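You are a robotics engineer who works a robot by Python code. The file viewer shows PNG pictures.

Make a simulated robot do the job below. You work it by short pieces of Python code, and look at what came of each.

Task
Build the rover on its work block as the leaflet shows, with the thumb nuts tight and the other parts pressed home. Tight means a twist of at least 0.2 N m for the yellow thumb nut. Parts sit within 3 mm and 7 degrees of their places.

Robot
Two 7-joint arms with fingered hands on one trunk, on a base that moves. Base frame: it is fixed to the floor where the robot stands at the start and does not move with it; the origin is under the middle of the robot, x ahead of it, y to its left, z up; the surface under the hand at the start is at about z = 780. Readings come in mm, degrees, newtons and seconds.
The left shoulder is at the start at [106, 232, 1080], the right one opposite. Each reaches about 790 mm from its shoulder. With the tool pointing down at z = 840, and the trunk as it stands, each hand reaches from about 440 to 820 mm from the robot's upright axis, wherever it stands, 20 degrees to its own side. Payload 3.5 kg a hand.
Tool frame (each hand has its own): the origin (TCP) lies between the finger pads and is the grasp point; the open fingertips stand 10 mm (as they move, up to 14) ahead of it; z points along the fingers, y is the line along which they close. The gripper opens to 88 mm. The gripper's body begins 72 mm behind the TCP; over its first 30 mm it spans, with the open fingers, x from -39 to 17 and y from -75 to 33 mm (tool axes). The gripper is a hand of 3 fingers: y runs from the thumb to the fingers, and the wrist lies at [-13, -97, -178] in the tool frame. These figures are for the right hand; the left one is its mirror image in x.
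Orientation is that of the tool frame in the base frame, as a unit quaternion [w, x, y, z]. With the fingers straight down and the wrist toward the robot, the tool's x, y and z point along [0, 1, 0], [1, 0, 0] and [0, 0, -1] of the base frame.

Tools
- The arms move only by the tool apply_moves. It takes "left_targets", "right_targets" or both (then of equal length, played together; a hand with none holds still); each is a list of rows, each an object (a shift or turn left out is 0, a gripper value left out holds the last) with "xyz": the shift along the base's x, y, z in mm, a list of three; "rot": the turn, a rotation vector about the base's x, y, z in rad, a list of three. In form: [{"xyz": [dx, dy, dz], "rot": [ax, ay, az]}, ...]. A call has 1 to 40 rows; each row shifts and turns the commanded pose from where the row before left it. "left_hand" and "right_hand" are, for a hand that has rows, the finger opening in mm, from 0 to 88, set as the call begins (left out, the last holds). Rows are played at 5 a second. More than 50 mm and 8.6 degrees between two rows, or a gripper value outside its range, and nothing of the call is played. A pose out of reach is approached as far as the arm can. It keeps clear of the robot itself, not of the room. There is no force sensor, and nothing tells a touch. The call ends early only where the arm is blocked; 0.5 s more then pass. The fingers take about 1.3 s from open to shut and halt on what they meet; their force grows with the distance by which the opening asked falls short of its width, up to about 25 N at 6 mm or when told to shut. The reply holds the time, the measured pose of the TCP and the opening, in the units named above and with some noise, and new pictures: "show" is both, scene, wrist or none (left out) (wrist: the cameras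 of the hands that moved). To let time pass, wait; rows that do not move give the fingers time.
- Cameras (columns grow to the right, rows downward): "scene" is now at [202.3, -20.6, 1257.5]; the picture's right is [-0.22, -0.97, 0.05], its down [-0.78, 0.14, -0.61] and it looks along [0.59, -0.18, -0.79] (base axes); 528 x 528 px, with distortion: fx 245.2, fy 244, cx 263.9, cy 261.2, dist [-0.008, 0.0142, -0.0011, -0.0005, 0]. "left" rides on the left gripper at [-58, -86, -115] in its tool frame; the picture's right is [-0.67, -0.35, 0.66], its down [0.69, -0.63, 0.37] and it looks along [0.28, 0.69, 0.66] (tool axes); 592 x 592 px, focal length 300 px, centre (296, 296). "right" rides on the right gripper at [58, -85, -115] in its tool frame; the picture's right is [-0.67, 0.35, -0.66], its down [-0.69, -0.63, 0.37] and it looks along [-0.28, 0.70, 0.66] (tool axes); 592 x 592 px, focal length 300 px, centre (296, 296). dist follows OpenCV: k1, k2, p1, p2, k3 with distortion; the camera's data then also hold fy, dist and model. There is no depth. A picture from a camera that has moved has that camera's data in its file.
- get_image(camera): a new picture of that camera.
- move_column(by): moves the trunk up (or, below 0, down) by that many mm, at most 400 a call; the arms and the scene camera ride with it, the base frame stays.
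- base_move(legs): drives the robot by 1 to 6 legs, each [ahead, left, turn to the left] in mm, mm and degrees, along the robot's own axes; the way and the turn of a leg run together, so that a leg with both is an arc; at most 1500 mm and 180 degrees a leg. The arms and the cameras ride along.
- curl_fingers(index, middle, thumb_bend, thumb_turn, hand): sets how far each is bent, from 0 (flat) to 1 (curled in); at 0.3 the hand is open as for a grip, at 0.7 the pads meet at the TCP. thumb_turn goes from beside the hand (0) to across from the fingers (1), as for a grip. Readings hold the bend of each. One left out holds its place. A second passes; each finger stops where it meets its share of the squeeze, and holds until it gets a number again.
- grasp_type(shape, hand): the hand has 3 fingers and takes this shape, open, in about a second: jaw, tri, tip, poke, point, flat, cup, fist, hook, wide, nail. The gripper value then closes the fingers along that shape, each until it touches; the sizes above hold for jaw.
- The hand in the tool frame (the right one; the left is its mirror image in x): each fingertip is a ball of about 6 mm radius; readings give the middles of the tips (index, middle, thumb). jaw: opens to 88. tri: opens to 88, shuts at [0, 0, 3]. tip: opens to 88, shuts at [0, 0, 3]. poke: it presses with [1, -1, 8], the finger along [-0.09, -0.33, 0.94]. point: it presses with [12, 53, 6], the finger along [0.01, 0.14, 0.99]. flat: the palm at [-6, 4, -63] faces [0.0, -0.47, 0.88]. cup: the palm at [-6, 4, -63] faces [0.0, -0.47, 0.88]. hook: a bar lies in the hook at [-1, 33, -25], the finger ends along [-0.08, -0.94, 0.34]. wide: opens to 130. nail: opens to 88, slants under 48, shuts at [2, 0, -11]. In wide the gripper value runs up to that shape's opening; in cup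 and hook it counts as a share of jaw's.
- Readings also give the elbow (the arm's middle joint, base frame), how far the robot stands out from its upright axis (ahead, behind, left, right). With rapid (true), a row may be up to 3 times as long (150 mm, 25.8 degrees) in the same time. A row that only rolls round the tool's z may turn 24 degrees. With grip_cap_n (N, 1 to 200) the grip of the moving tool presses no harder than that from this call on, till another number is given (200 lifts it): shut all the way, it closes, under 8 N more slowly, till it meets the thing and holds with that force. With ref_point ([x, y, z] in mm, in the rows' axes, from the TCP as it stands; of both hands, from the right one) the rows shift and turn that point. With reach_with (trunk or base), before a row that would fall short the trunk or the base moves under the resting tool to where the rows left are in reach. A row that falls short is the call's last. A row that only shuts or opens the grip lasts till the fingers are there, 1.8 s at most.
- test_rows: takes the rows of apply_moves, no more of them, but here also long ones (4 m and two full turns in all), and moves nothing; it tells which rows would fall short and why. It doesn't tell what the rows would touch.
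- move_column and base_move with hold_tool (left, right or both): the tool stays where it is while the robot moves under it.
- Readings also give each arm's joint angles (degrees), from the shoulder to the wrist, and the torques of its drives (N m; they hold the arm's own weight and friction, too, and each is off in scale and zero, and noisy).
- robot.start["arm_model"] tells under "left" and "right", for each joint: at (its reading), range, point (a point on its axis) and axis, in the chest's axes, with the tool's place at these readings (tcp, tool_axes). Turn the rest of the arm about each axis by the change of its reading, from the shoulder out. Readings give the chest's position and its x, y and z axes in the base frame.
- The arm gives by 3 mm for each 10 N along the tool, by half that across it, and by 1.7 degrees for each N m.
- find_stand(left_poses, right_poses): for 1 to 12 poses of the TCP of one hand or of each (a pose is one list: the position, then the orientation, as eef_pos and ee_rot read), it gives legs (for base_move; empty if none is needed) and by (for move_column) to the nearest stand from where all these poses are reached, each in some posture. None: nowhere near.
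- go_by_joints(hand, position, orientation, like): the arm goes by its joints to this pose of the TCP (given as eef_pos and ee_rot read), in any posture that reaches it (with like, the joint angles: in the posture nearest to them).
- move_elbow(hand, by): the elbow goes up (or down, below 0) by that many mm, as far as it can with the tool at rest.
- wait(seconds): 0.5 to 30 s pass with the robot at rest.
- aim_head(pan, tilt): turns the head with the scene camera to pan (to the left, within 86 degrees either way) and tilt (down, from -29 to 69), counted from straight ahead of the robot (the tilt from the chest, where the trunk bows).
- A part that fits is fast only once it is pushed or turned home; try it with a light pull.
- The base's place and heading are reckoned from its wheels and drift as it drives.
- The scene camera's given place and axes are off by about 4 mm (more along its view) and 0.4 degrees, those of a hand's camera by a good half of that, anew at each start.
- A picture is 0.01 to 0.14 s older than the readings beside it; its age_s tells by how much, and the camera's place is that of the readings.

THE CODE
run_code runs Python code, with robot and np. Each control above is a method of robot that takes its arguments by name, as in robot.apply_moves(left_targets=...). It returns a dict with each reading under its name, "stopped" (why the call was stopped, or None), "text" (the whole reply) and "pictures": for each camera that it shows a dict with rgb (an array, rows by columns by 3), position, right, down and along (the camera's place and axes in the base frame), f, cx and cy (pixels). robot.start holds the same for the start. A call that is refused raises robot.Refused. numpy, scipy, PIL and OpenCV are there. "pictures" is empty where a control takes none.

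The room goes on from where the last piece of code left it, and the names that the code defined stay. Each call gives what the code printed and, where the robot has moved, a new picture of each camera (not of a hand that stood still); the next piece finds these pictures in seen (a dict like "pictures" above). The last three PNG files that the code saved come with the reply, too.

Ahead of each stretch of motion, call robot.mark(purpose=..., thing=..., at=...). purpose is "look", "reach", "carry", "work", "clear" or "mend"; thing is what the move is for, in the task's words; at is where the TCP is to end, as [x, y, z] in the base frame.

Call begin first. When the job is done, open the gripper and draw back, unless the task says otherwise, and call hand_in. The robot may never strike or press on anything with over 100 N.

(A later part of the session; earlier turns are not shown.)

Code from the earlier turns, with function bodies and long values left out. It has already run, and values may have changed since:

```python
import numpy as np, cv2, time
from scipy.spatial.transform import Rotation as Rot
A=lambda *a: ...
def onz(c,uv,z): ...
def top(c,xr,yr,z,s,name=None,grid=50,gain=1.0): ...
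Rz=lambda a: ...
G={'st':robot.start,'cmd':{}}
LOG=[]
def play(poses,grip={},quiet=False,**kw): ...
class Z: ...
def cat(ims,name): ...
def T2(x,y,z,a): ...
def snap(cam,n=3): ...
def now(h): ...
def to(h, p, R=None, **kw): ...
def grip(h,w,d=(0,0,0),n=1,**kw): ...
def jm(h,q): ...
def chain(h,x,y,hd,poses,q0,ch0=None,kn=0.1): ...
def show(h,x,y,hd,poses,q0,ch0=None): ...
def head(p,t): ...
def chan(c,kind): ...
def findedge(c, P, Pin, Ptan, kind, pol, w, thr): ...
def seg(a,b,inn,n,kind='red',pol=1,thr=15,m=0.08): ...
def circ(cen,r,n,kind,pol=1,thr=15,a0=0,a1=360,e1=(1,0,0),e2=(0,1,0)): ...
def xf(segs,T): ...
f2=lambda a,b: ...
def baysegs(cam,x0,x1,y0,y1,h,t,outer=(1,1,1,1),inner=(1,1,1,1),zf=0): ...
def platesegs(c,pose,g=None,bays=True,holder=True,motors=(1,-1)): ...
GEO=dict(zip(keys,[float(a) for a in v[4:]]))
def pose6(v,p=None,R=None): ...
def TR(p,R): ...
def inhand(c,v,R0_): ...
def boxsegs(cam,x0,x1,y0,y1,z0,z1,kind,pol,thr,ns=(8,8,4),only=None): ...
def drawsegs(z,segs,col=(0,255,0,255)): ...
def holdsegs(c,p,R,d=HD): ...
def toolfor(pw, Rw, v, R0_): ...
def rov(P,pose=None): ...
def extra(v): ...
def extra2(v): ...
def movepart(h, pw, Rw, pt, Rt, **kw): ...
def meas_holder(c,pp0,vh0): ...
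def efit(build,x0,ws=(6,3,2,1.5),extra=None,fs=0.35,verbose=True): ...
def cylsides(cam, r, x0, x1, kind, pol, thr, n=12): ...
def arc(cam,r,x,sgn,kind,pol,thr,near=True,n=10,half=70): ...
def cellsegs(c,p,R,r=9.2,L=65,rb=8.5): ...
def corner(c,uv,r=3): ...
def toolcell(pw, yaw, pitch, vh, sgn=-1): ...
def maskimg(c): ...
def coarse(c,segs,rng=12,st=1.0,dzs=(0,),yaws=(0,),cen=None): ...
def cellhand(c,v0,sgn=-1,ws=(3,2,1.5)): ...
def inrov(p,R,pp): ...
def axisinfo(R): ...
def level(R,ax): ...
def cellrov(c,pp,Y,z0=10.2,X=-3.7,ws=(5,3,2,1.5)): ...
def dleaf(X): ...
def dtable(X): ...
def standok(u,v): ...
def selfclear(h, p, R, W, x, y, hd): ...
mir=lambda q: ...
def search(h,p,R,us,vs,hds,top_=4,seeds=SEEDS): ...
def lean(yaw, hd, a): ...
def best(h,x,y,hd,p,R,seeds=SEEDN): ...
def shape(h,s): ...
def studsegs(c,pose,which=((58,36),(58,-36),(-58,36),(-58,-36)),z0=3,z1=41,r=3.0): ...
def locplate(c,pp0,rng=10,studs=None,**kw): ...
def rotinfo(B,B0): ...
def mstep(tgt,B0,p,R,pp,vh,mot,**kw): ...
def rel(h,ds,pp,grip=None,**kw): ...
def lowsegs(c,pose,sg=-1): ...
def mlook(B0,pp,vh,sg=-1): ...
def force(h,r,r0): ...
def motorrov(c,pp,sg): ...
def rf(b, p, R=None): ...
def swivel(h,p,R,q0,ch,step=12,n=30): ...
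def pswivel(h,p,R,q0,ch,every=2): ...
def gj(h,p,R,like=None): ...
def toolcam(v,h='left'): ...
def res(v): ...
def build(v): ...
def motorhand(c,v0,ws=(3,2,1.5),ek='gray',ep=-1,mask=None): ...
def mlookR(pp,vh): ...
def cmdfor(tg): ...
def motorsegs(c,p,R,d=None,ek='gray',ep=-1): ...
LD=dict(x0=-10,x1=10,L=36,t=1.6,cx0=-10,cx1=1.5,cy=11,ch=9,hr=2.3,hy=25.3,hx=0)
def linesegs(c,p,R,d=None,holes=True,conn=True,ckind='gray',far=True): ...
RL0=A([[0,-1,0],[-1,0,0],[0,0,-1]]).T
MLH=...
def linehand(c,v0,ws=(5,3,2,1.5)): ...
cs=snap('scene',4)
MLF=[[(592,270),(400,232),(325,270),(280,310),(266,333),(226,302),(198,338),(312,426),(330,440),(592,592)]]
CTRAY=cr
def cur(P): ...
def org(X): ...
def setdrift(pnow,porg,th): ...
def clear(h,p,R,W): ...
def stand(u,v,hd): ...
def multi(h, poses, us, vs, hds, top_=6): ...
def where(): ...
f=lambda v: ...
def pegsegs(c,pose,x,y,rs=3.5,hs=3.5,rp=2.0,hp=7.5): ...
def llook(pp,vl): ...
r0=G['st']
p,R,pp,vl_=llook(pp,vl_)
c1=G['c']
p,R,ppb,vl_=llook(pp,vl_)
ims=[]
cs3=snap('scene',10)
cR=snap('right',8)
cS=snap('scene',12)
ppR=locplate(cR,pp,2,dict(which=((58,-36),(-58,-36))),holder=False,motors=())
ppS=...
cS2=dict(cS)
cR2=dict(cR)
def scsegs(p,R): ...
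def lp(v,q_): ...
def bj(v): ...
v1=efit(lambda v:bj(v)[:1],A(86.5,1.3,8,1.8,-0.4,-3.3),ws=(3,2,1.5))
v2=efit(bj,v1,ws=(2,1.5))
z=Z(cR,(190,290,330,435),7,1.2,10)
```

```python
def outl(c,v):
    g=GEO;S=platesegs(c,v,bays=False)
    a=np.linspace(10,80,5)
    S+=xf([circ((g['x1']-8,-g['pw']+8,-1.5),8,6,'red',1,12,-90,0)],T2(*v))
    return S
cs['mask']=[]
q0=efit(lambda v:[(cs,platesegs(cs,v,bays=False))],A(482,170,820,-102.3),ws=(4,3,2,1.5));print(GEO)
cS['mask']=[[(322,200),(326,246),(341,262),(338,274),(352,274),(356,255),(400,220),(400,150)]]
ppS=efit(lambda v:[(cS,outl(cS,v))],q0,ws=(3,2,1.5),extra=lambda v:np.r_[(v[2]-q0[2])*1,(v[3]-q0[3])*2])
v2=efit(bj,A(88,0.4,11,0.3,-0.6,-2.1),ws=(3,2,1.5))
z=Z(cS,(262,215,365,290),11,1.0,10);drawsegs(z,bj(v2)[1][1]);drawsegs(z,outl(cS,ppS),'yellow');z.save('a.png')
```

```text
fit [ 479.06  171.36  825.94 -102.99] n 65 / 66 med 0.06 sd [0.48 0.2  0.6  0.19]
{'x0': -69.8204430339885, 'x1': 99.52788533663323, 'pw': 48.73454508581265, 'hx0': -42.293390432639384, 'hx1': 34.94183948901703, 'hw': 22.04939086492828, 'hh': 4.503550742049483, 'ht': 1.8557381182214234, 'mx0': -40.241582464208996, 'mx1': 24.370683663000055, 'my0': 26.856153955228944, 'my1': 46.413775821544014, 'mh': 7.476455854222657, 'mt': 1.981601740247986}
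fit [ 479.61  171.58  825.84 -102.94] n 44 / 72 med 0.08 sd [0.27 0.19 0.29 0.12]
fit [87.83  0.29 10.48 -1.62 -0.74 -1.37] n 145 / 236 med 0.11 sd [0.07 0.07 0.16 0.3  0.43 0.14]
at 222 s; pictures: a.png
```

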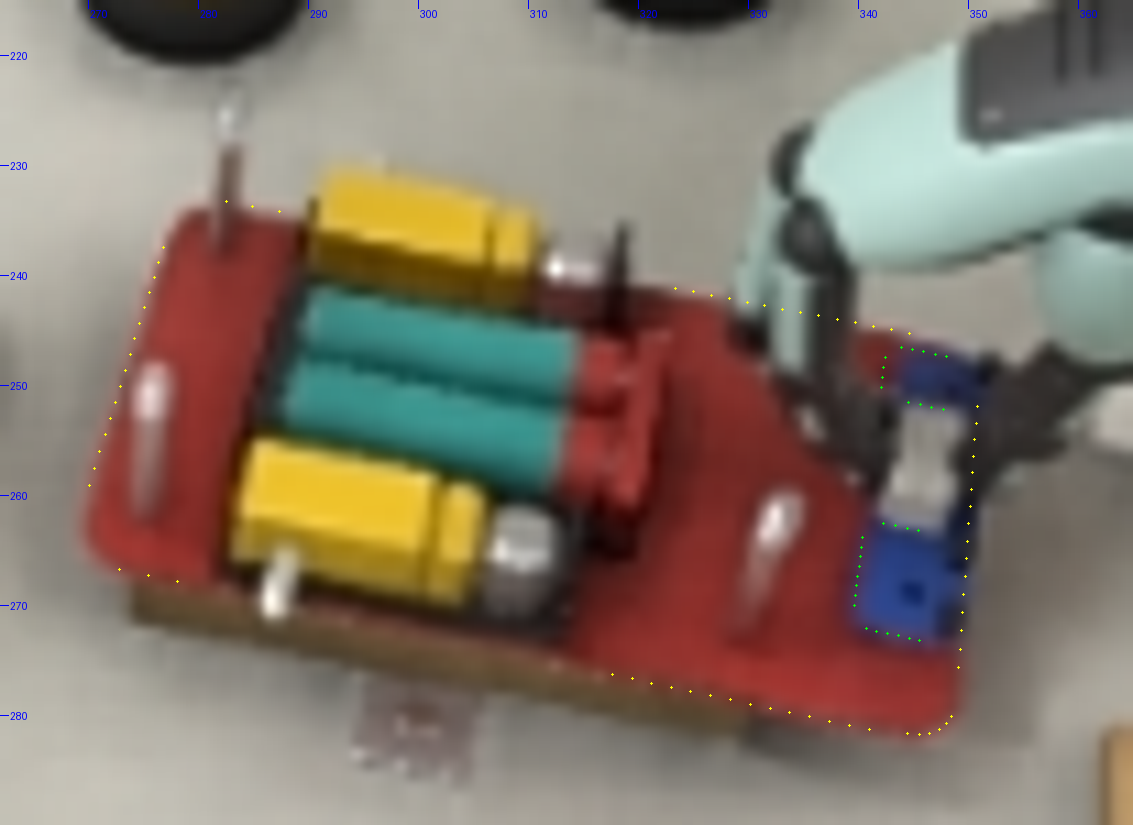

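```python
def rovpt(c,uv,q_,z): return (Rz(-q_[3])@(onz(c,A(uv),q_[2]+z)-q_[:3])).round(2)
ppc1=A(487.23,172.05,812.94,-102.03)
print('c1 pin',rovpt(c1,(232.6,332.6),ppc1,7.5),'hole',rovpt(c1,(231.9,332.5),ppc1,7.3))
for dz in (2,3,4): print('now hole',dz,rovpt(cR,(233.3,331.3),ppR,7.5+dz))
# constrained fits: near-end height and roll fixed
cc=dict(c1);cc['mask']=MLH
def lfit(c,q_,v0,zn,roll,verbose=False):
    c2=dict(c);c2['mask']=MLH;d=LD
    def b(v):
        p,R=lp(v,q_);return [(c2,linesegs(c2,p,R)+xf([seg((d['x1'],24,-d['t']),(d['x1'],34,-d['t']),(-1,0,0),8,'gray',-1,10)],TR(p,R)))]
    v=efit(b,v0,ws=(3,2,1.5),extra=lambda v:np.r_[(v[2]-25.3*np.radians(v[3])-zn)*8,(v[3]-roll)*8],verbose=verbose)
    p,R=lp(v,q_);h=[inrov(p+R@A(0,s*25.3,0),R,q_)[0].round(2) for s in (-1,1)];print('zn',zn,'roll',roll,'->',v.round(2),h);return v
for roll in (0,1.8,3.3): lfit(c1,ppc1,A(86.5,0,8,roll,0.5,-1.5),7.3,roll)
for roll in (-1.5,0.3,1.8): lfit(cR,ppR,A(87.8,0.3,10.4,roll,-0.5,-2.2),10.3,roll)
```

```text
c1 pin [ 85.66 -25.55   7.5 ] hole [ 85.76 -25.81   7.3 ]
now hole 2 [ 86.14 -25.2    9.5 ]
now hole 3 [ 86.6  -25.47  10.5 ]
now hole 4 [ 87.07 -25.73  11.5 ]
zn 7.3 roll 0 -> [86.07  0.2   7.3   0.   -7.07 -1.44] [array([ 85.44, -25.09,   7.26]), array([86.71, 25.49,  7.34])]
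zn 7.3 roll 1.8 -> [86.5   0.05  8.09  1.8  -1.21 -1.18] [array([ 85.99, -25.23,   7.29]), array([87.02, 25.34,  8.89])]
zn 7.3 roll 3.3 -> [86.76 -0.19  8.75  3.3  -0.73 -1.7 ] [array([ 86.02, -25.44,   7.29]), array([87.5 , 25.05, 10.21])]
zn 10.3 roll -1.5 -> [87.41  0.57  9.63 -1.5  -0.84 -1.55] [array([ 86.72, -24.72,  10.29]), array([88.1 , 25.85,  8.98])]
zn 10.3 roll 0.3 -> [87.73  0.4  10.42  0.3  -1.2  -2.32] [array([ 86.7 , -24.88,  10.28]), array([88.75, 25.68, 10.57])]
zn 10.3 roll 1.8 -> [87.97  0.19 11.09  1.8  -0.71 -2.9 ] [array([ 86.7 , -25.06,  10.28]), array([89.25, 25.45, 11.89])]
at 222 s; pictures: none, as the robot has not moved
```

```python
robot.mark(purpose='mend',thing='line sensor',at=[470,93,828])
v=A(87.73,0.2,10.42,0.3,-1.0,-2.32);p,R=lp(v,ppR)
movepart('right',p,R,rov((85.9,0.1,9.6),ppR),Rz(ppR[3]),nrows=2)
print(force('right',G['st'],r0),G['st']['right_fingertips'])
def llook2(pp,zn,rolls=(0,1.8)):
    c=snap('right',6);c['mask']=MLF
    pp=locplate(c,pp,2,dict(which=((58,-36),(-58,-36))),holder=False,motors=())
    for roll in rolls: v=lfit(c,pp,A(86,0,zn,roll,0,0),zn,roll)
    print('free',inhand(c,linehand(c,vl_,(3,2,1.5))[0],RL0)[0][2]-pp[2])
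    z=Z(c,(190,295,330,435),7.5,1.1,10);z.save('a.png');G['c']=c;return pp
pp=llook2(ppR,9.5)
```

```text
t=223.0 right p=[469.5  94.4 830. ] ypr=[78.3 -7.2  0.3] err=[-0.5 -1.  -0.5] rerr=[0.1 0.  0. ] w=4.8 q=[68, 62, -50, 102, 115, -80, -5] stop=None
[-0.7 -0.8  0.3] [[2.2, 7.1, 2.9], [-9.2, 8.8, 3.2], [0.1, -11.6, 2.3]]
fit [ 486.68  172.61  812.92 -101.95] n 91 / 156 med 0.19 sd [0.04 0.06 0.11 0.04]
zn 9.5 roll 0 -> [85.51 -0.05  9.49  0.   -0.07 -0.09] [array([ 85.47, -25.35,   9.49]), array([85.55, 25.25,  9.49])]
zn 9.5 roll 1.8 -> [85.81 -0.29 10.29  1.8   0.24 -0.81] [array([ 85.45, -25.57,   9.49]), array([86.17, 25.  , 11.08])]
fit [-1.42 -2.86 10.58 -7.49 -1.69  1.48] n 57 / 143 med 0.08 sd [0.1  0.23 0.36 0.39 0.47 0.24]
free 6.9546195054780355
at 223 s; pictures: scene, a.png
```

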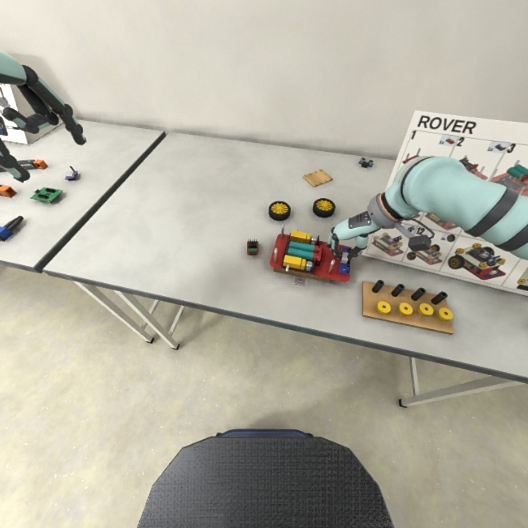

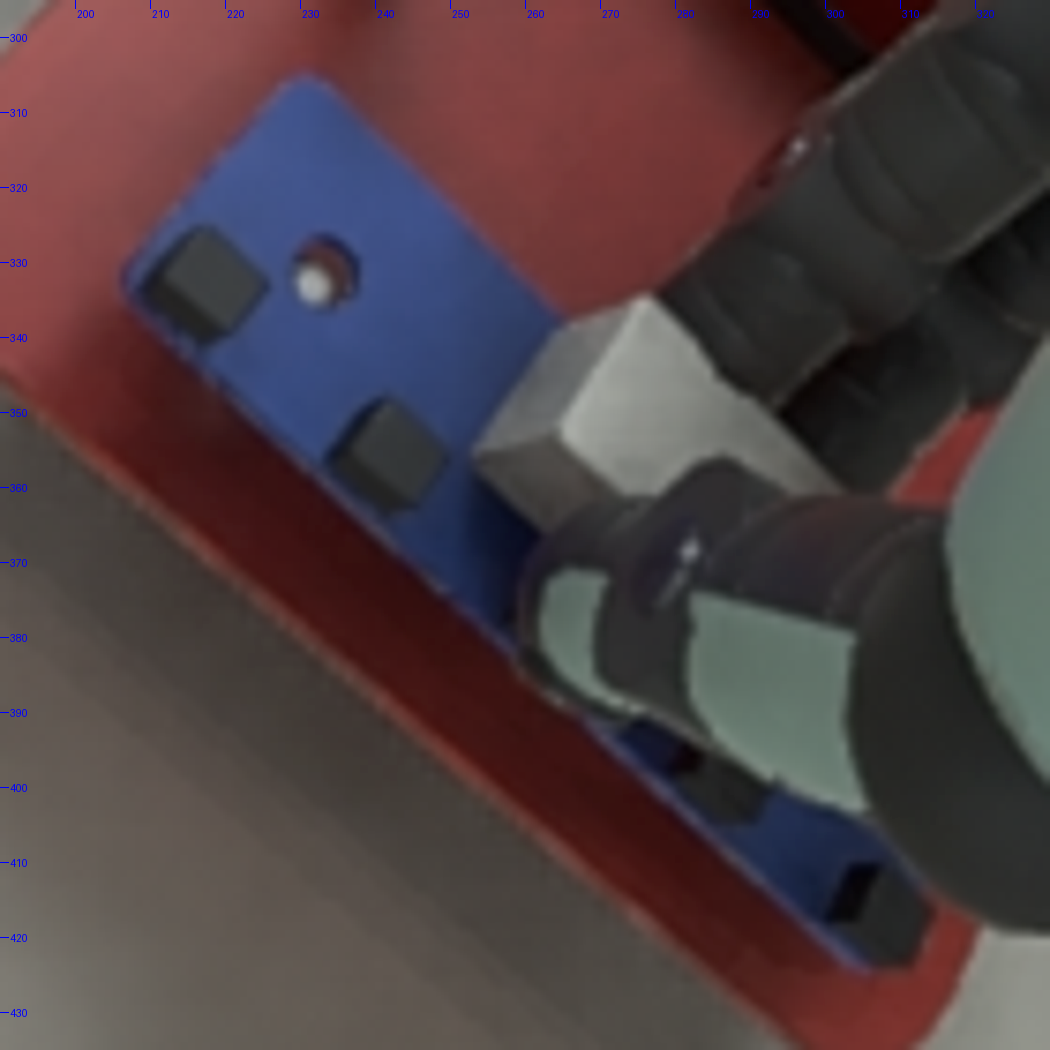

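```python
r0=G['st']
rel('right',[(0.5,0,-1.5),(0.5,0,-3),(0.5,0,-4.5)],pp)
print(force('right',G['st'],r0),G['st']['right_fingertips'])
pp=llook2(pp,6)
```

```text
t=223.8 right p=[468.9  94.  827.2] ypr=[78.3 -7.3  0.3] err=[-1.  -0.9  1.1] rerr=[0. 0. 0.] w=4.7 q=[68, 62, -50, 101, 115, -80, -6] stop=None
[ 1.7 -0.5 -3. ] [[2.0, 6.5, 3.2], [-8.5, 6.8, 3.1], [-1.3, -11.9, 2.2]]
fit [ 486.55  172.1   812.71 -102.08] n 89 / 156 med 0.22 sd [0.05 0.06 0.11 0.04]
zn 6 roll 0 -> [85.75  0.59  6.    0.   -1.47  0.62] [array([ 86.02, -24.71,   6.  ]), array([85.48, 25.89,  5.99])]
zn 6 roll 1.8 -> [85.52  0.47  6.79  1.8   0.19  1.47] [array([ 86.17, -24.81,   5.99]), array([84.88, 25.74,  7.58])]
fit [-2.14 -2.87 10.66 -7.83 -4.75  0.82] n 61 / 143 med 0.12 sd [0.1  0.24 0.39 0.38 0.46 0.22]
free 4.2738048638422015
at 224 s; pictures: scene, a.png
```

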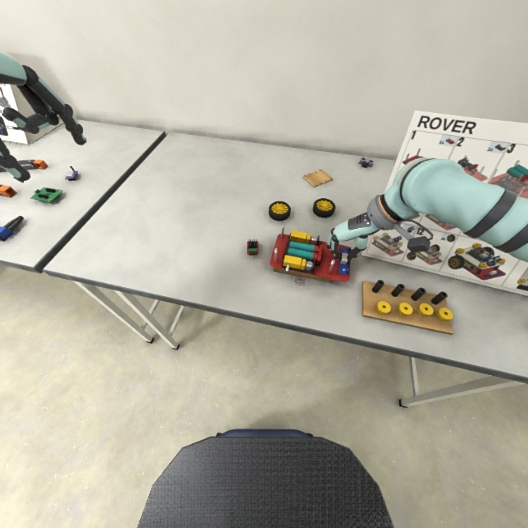

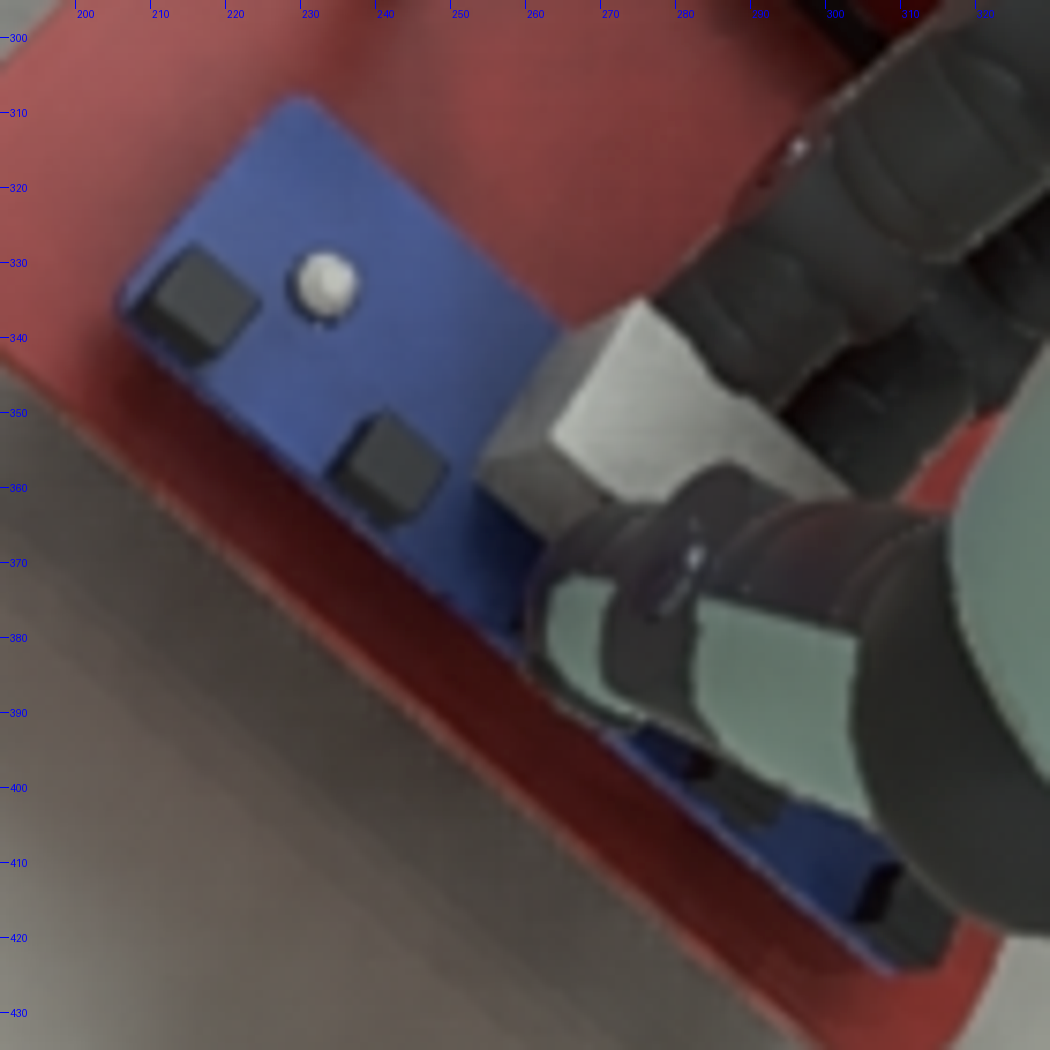

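```python
cB=G['c'];ppB=pp.copy()
print('pin',rovpt(cB,(233.7,332.5),ppB,7.5),'hole',[rovpt(cB,(233,333.2),ppB,z) for z in (6,6.7,7.3)])
for zn,roll in ((6.7,2.7),(6.7,2.0),(6.0,3.5)): v=lfit(cB,ppB,A(85.8,0.3,8,roll,0,0.8),zn,roll)
# far cube corner directly
for k,q_,nm in ((c1,ppc1,'c1'),(cB,ppB,'now')):
    pass
ims=[]
for k,q_ in ((c1,ppc1),(cB,ppB)):
    z=Z(k,(255,375,330,440),10,1.3,10)
    for xx,col in ((94.5,'cyan'),(95.5,'lime'),(96.5,'yellow')):
        drawsegs(z,xf([seg((xx,0,7.5),(xx,36,7.5),(-1,0,0),24)],T2(*q_)),col)
    ims.append(z.im)
cat(ims,'a.png')
cS=snap('scene',12);Z(cS,(325,238,365,288),18,1.0,10).save('b.png')
```

```text
pin [ 85.9  -25.78   7.5 ] hole [array([ 85.68, -25.48,   6.  ]), array([ 86.01, -25.65,   6.7 ]), array([ 86.3, -25.8,   7.3])]
zn 6.7 roll 2.7 -> [85.85  0.1   7.89  2.7  -6.46  0.05] [array([ 85.94, -25.17,   6.7 ]), array([85.76, 25.37,  9.07])]
zn 6.7 roll 2.0 -> [85.67  0.31  7.58  2.   -8.27 -0.02] [array([ 85.73, -24.97,   6.7 ]), array([85.62, 25.6 ,  8.46])]
zn 6.0 roll 3.5 -> [85.66  0.21  7.54  3.5  -6.26 -0.39] [array([ 85.57, -25.04,   5.99]), array([85.75, 25.46,  9.09])]
at 224 s; pictures: a.png, b.png
```

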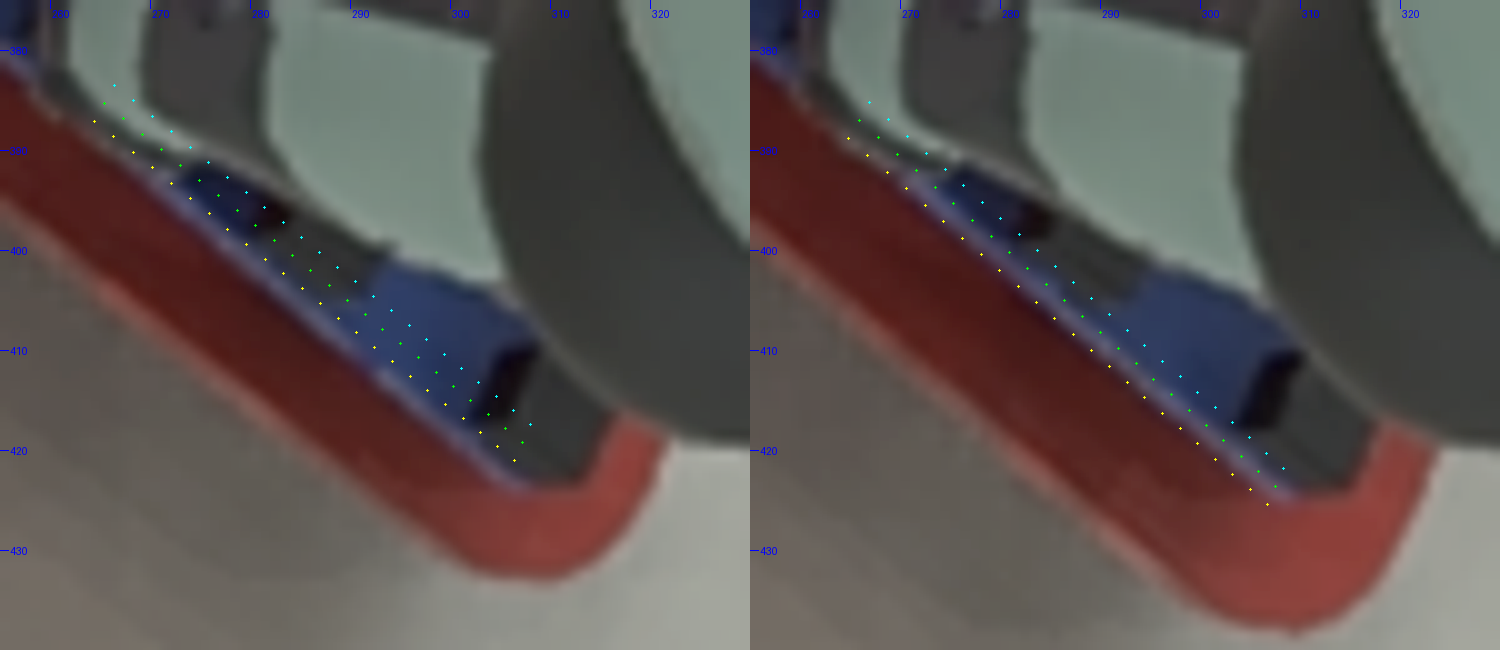

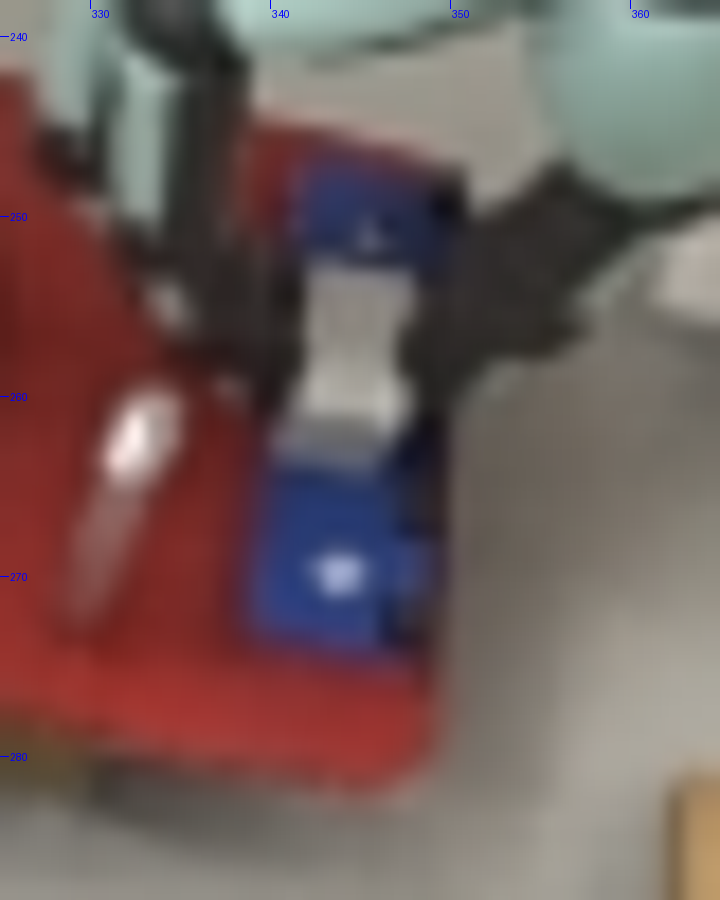

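```python
robot.mark(purpose='work',thing='line sensor',at=[469,94,826])
def rock(h,steps,cen,q_):
    # steps: (shift in rover frame, rotvec deg in rover frame) about point cen, relative to the present command
    pc,Rc=G['cmd'][h];pn,Rn=now(h);Q=Rz(q_[3]);ps=[]
    for d,rv in steps:
        D=Rot.from_rotvec(Q@np.radians(A(rv))).as_matrix();o=pn-cen
        ps.append((pc+Q@A(d)+D@o-o,D@Rc))
    return play({h:ps})
rock('right',[((0,0,-0.5),(-1.5,0,0.6)),((0,0,-1),(-3,0,-0.6)),((0,0,-1.3),(-3.5,0,0))],rov((86,0,7),pp),pp)
print(force('right',G['st'],r0),G['st']['right_fingertips'])
pp=llook2(pp,6,(0,2))
cS=snap('scene',12);Z(cS,(325,238,365,288),18,1.0,10).save('b.png')
```

```text
t=224.6 right p=[469.9  92.6 824.9] ypr=[78.5 -7.3  3.6] err=[-0.5 -2.2  0.1] rerr=[-0.1 -0.1 -0.2] w=4.8 q=[68, 61, -50, 99, 119, -81, -6] stop=None
[ 1.1  1.  -1.3] [[2.0, 6.5, 3.2], [-8.5, 6.8, 3.1], [-1.3, -11.9, 2.2]]
fit [ 487.4   170.72  812.32 -102.04] n 90 / 156 med 0.21 sd [0.05 0.06 0.11 0.04]
zn 6 roll 0 -> [85.83 -0.12  6.    0.   -4.78  0.61] [array([ 86.1 , -25.42,   6.01]), array([85.57, 25.18,  5.99])]
zn 6 roll 2 -> [86.29 -0.22  6.87  2.    1.12  0.68] [array([ 86.58, -25.51,   5.99]), array([86.  , 25.06,  7.76])]
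fit [-2.46 -2.66 10.94 -8.74 -4.38 -0.17] n 61 / 143 med 0.12 sd [0.1  0.23 0.37 0.41 0.45 0.21]
free 1.9674608868988344
at 225 s; pictures: scene, right, a.png, b.png
```

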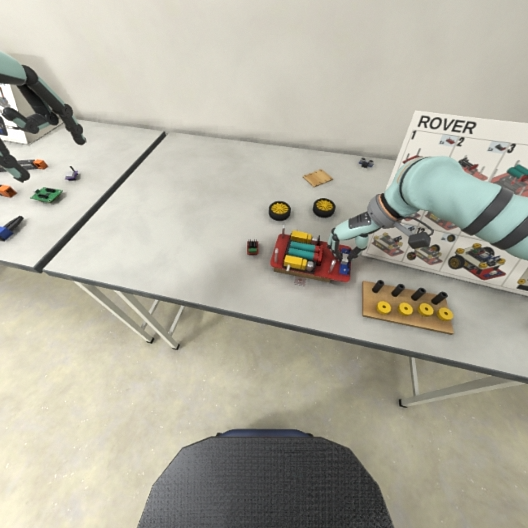

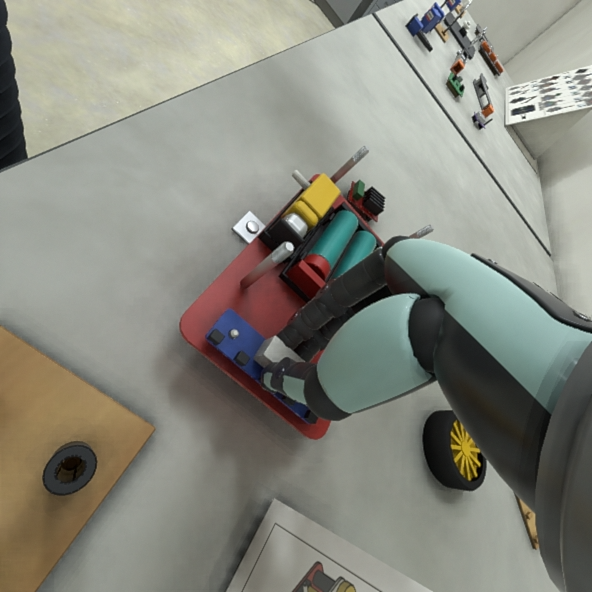

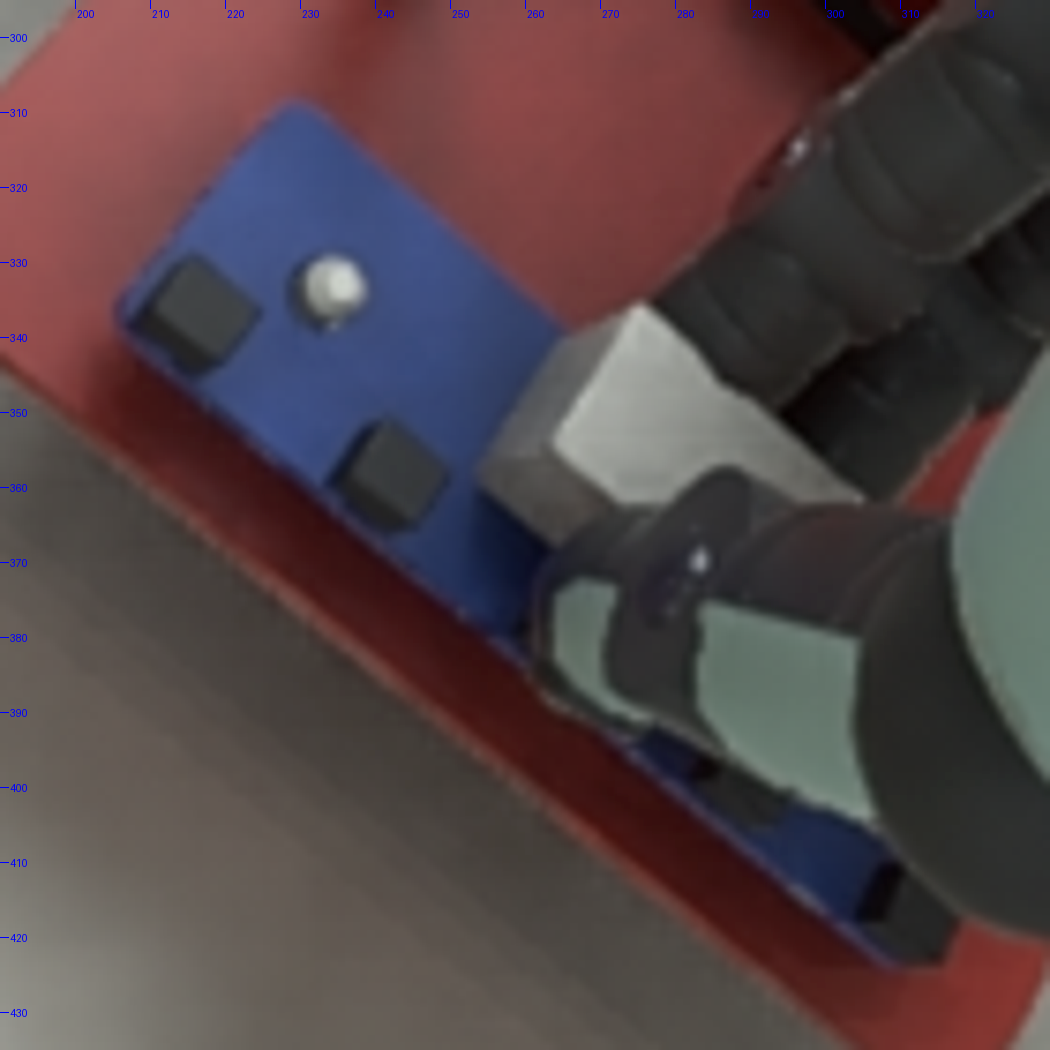

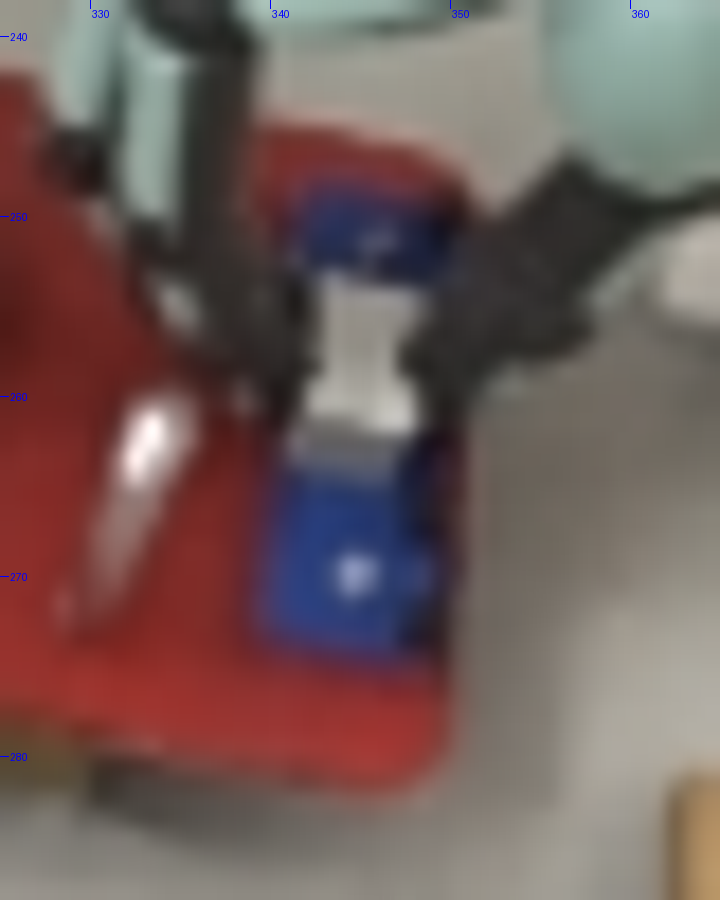

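```python
rel('right',[(0,0,-1.5),(0,0,-3),(0,0,-3)],pp)
print(force('right',G['st'],r0))
pp_=llook2(pp,5.3,(0,));cP=G['c']
z1=Z(cP,(215,315,255,355),14,1.0,10).im
```

```text
t=225.3 right p=[469.9  92.7 824.8] ypr=[78.5 -7.3  3.8] err=[-0.5 -2.1  3. ] rerr=[-0.1  0.  -0.3] w=4.8 q=[68, 61, -50, 98, 119, -82, -6] stop=None
[ 0.1  1.9 -8.1]
fit [ 487.48  170.75  812.28 -102.11] n 92 / 156 med 0.23 sd [0.05 0.06 0.11 0.04]
zn 5.3 roll 0 -> [85.65  0.29  5.29 -0.    1.1   1.35] [array([ 86.24, -25.01,   5.28]), array([85.05, 25.58,  5.29])]
fit [-2.55 -2.74 10.85 -8.9  -4.38 -0.24] n 62 / 143 med 0.11 sd [0.1  0.23 0.37 0.41 0.47 0.22]
free 1.9288725338236645
at 225 s; pictures: scene, a.png
```

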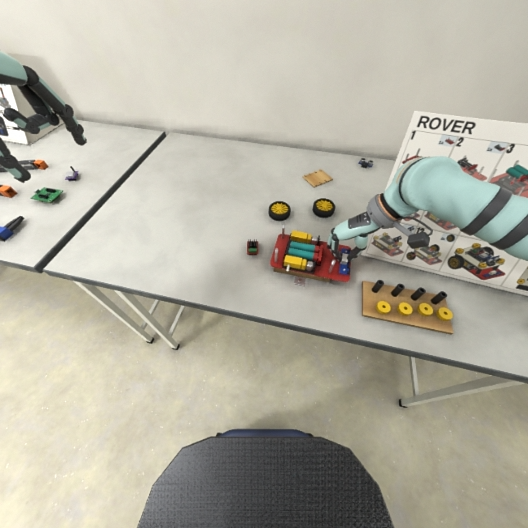

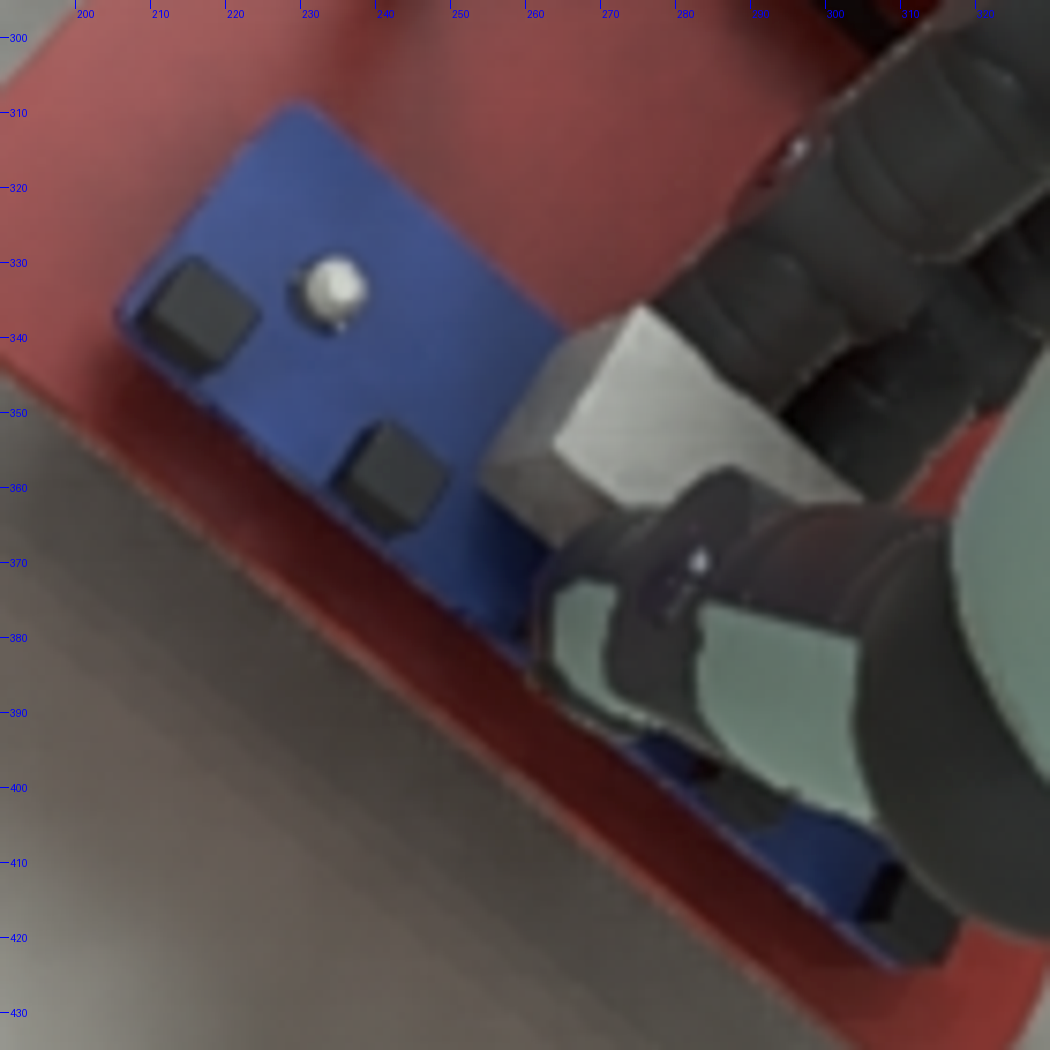

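```python
rel('right',[(0,0,2),(0,0,3.5),(0,0,4.8)],pp)
print(force('right',G['st'],r0))
pp_=llook2(pp,5.3,(0,));cQ=G['c']
cat([z1,Z(cQ,(215,315,255,355),14,1.0,10).im],'b.png')
```

```text
t=226.2 right p=[469.4  93.5 825.2] ypr=[78.5 -7.2  4. ] err=[-1.  -1.3 -1.4] rerr=[ 0.   0.2 -0.2] w=4.8 q=[68, 61, -50, 98, 119, -82, -6] stop=None
[-0.4  0.1  2.7]
fit [ 487.    171.84  811.68 -102.05] n 90 / 156 med 0.22 sd [0.04 0.06 0.11 0.04]
zn 5.3 roll 0 -> [85.52  0.38  5.29  0.    0.94  1.3 ] [array([ 86.1 , -24.91,   5.29]), array([84.95, 25.68,  5.3 ])]
fit [-2.55 -2.69 10.93 -8.49 -4.79 -0.21] n 58 / 143 med 0.11 sd [0.1  0.23 0.38 0.41 0.46 0.22]
free 2.8683833282198066
at 226 s; pictures: scene, a.png, b.png
```

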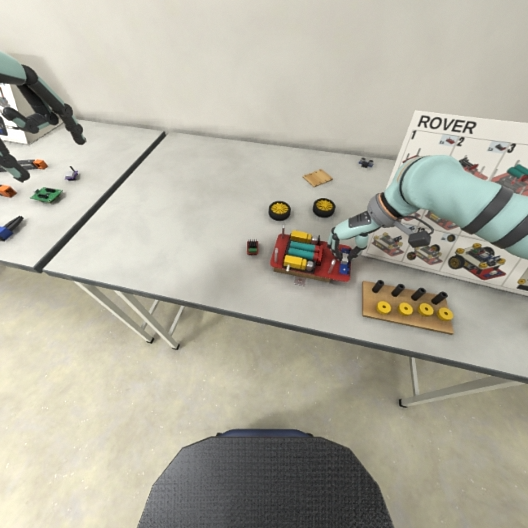

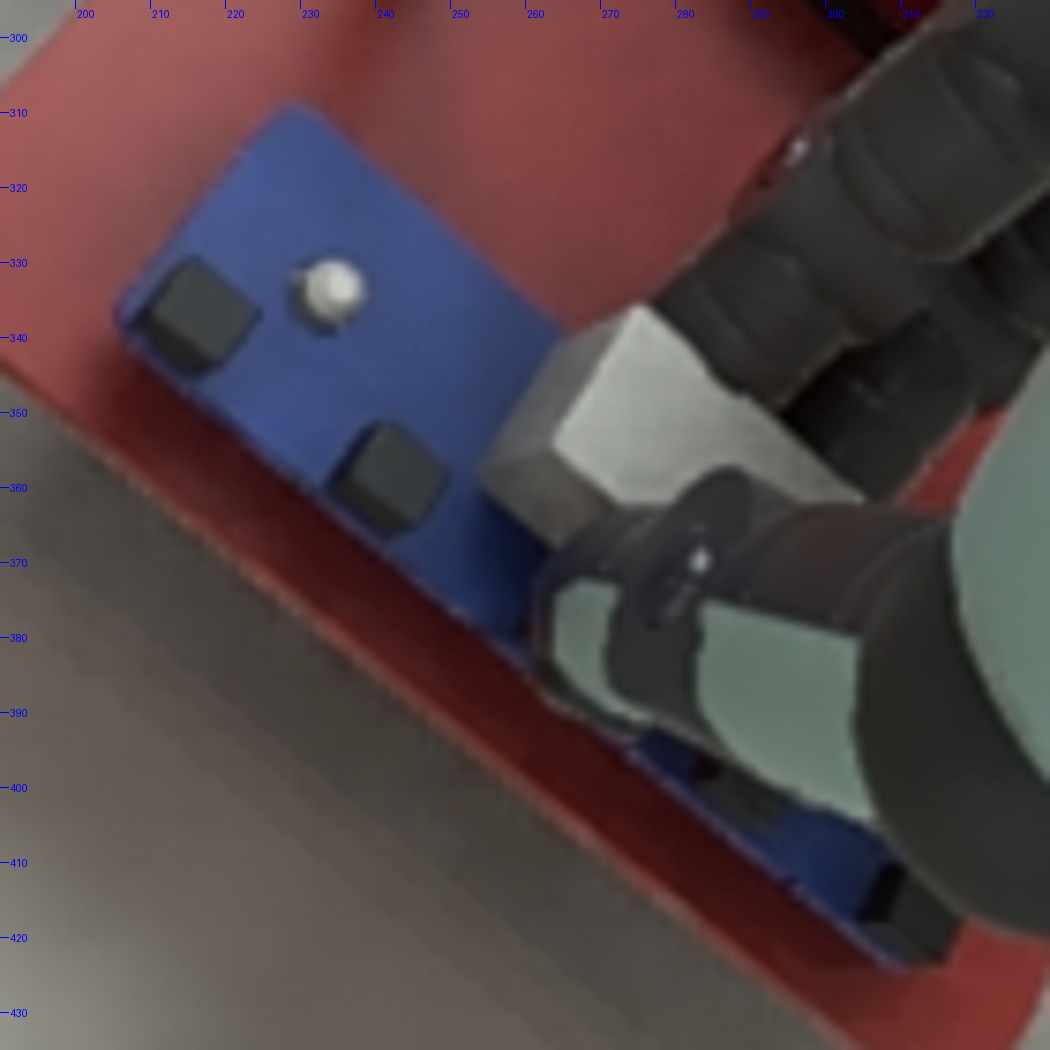

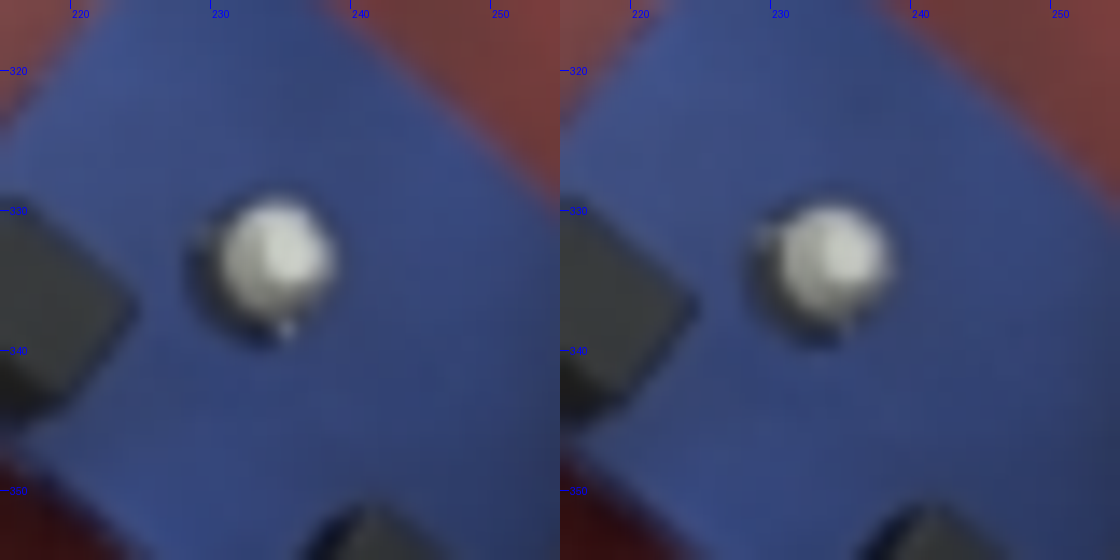

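```python
ppL=A(487.3,171.8,812.3,-102.05)
ims=[Z(CTRAY,(0,330,160,540),5,1.3,20).im,Z(cQ,(20,420,130,530),9,1.6,10).im]
cat(ims,'a.png')
top(CTRAY,(330,440),(-130,60),815,6,'b.png',grid=10)
cS=snap('scene',8);Z(cS,(355,275,460,340),11,1.2,10).save('c.png')
```

```text
at 226 s; pictures: a.png, b.png, c.png
```

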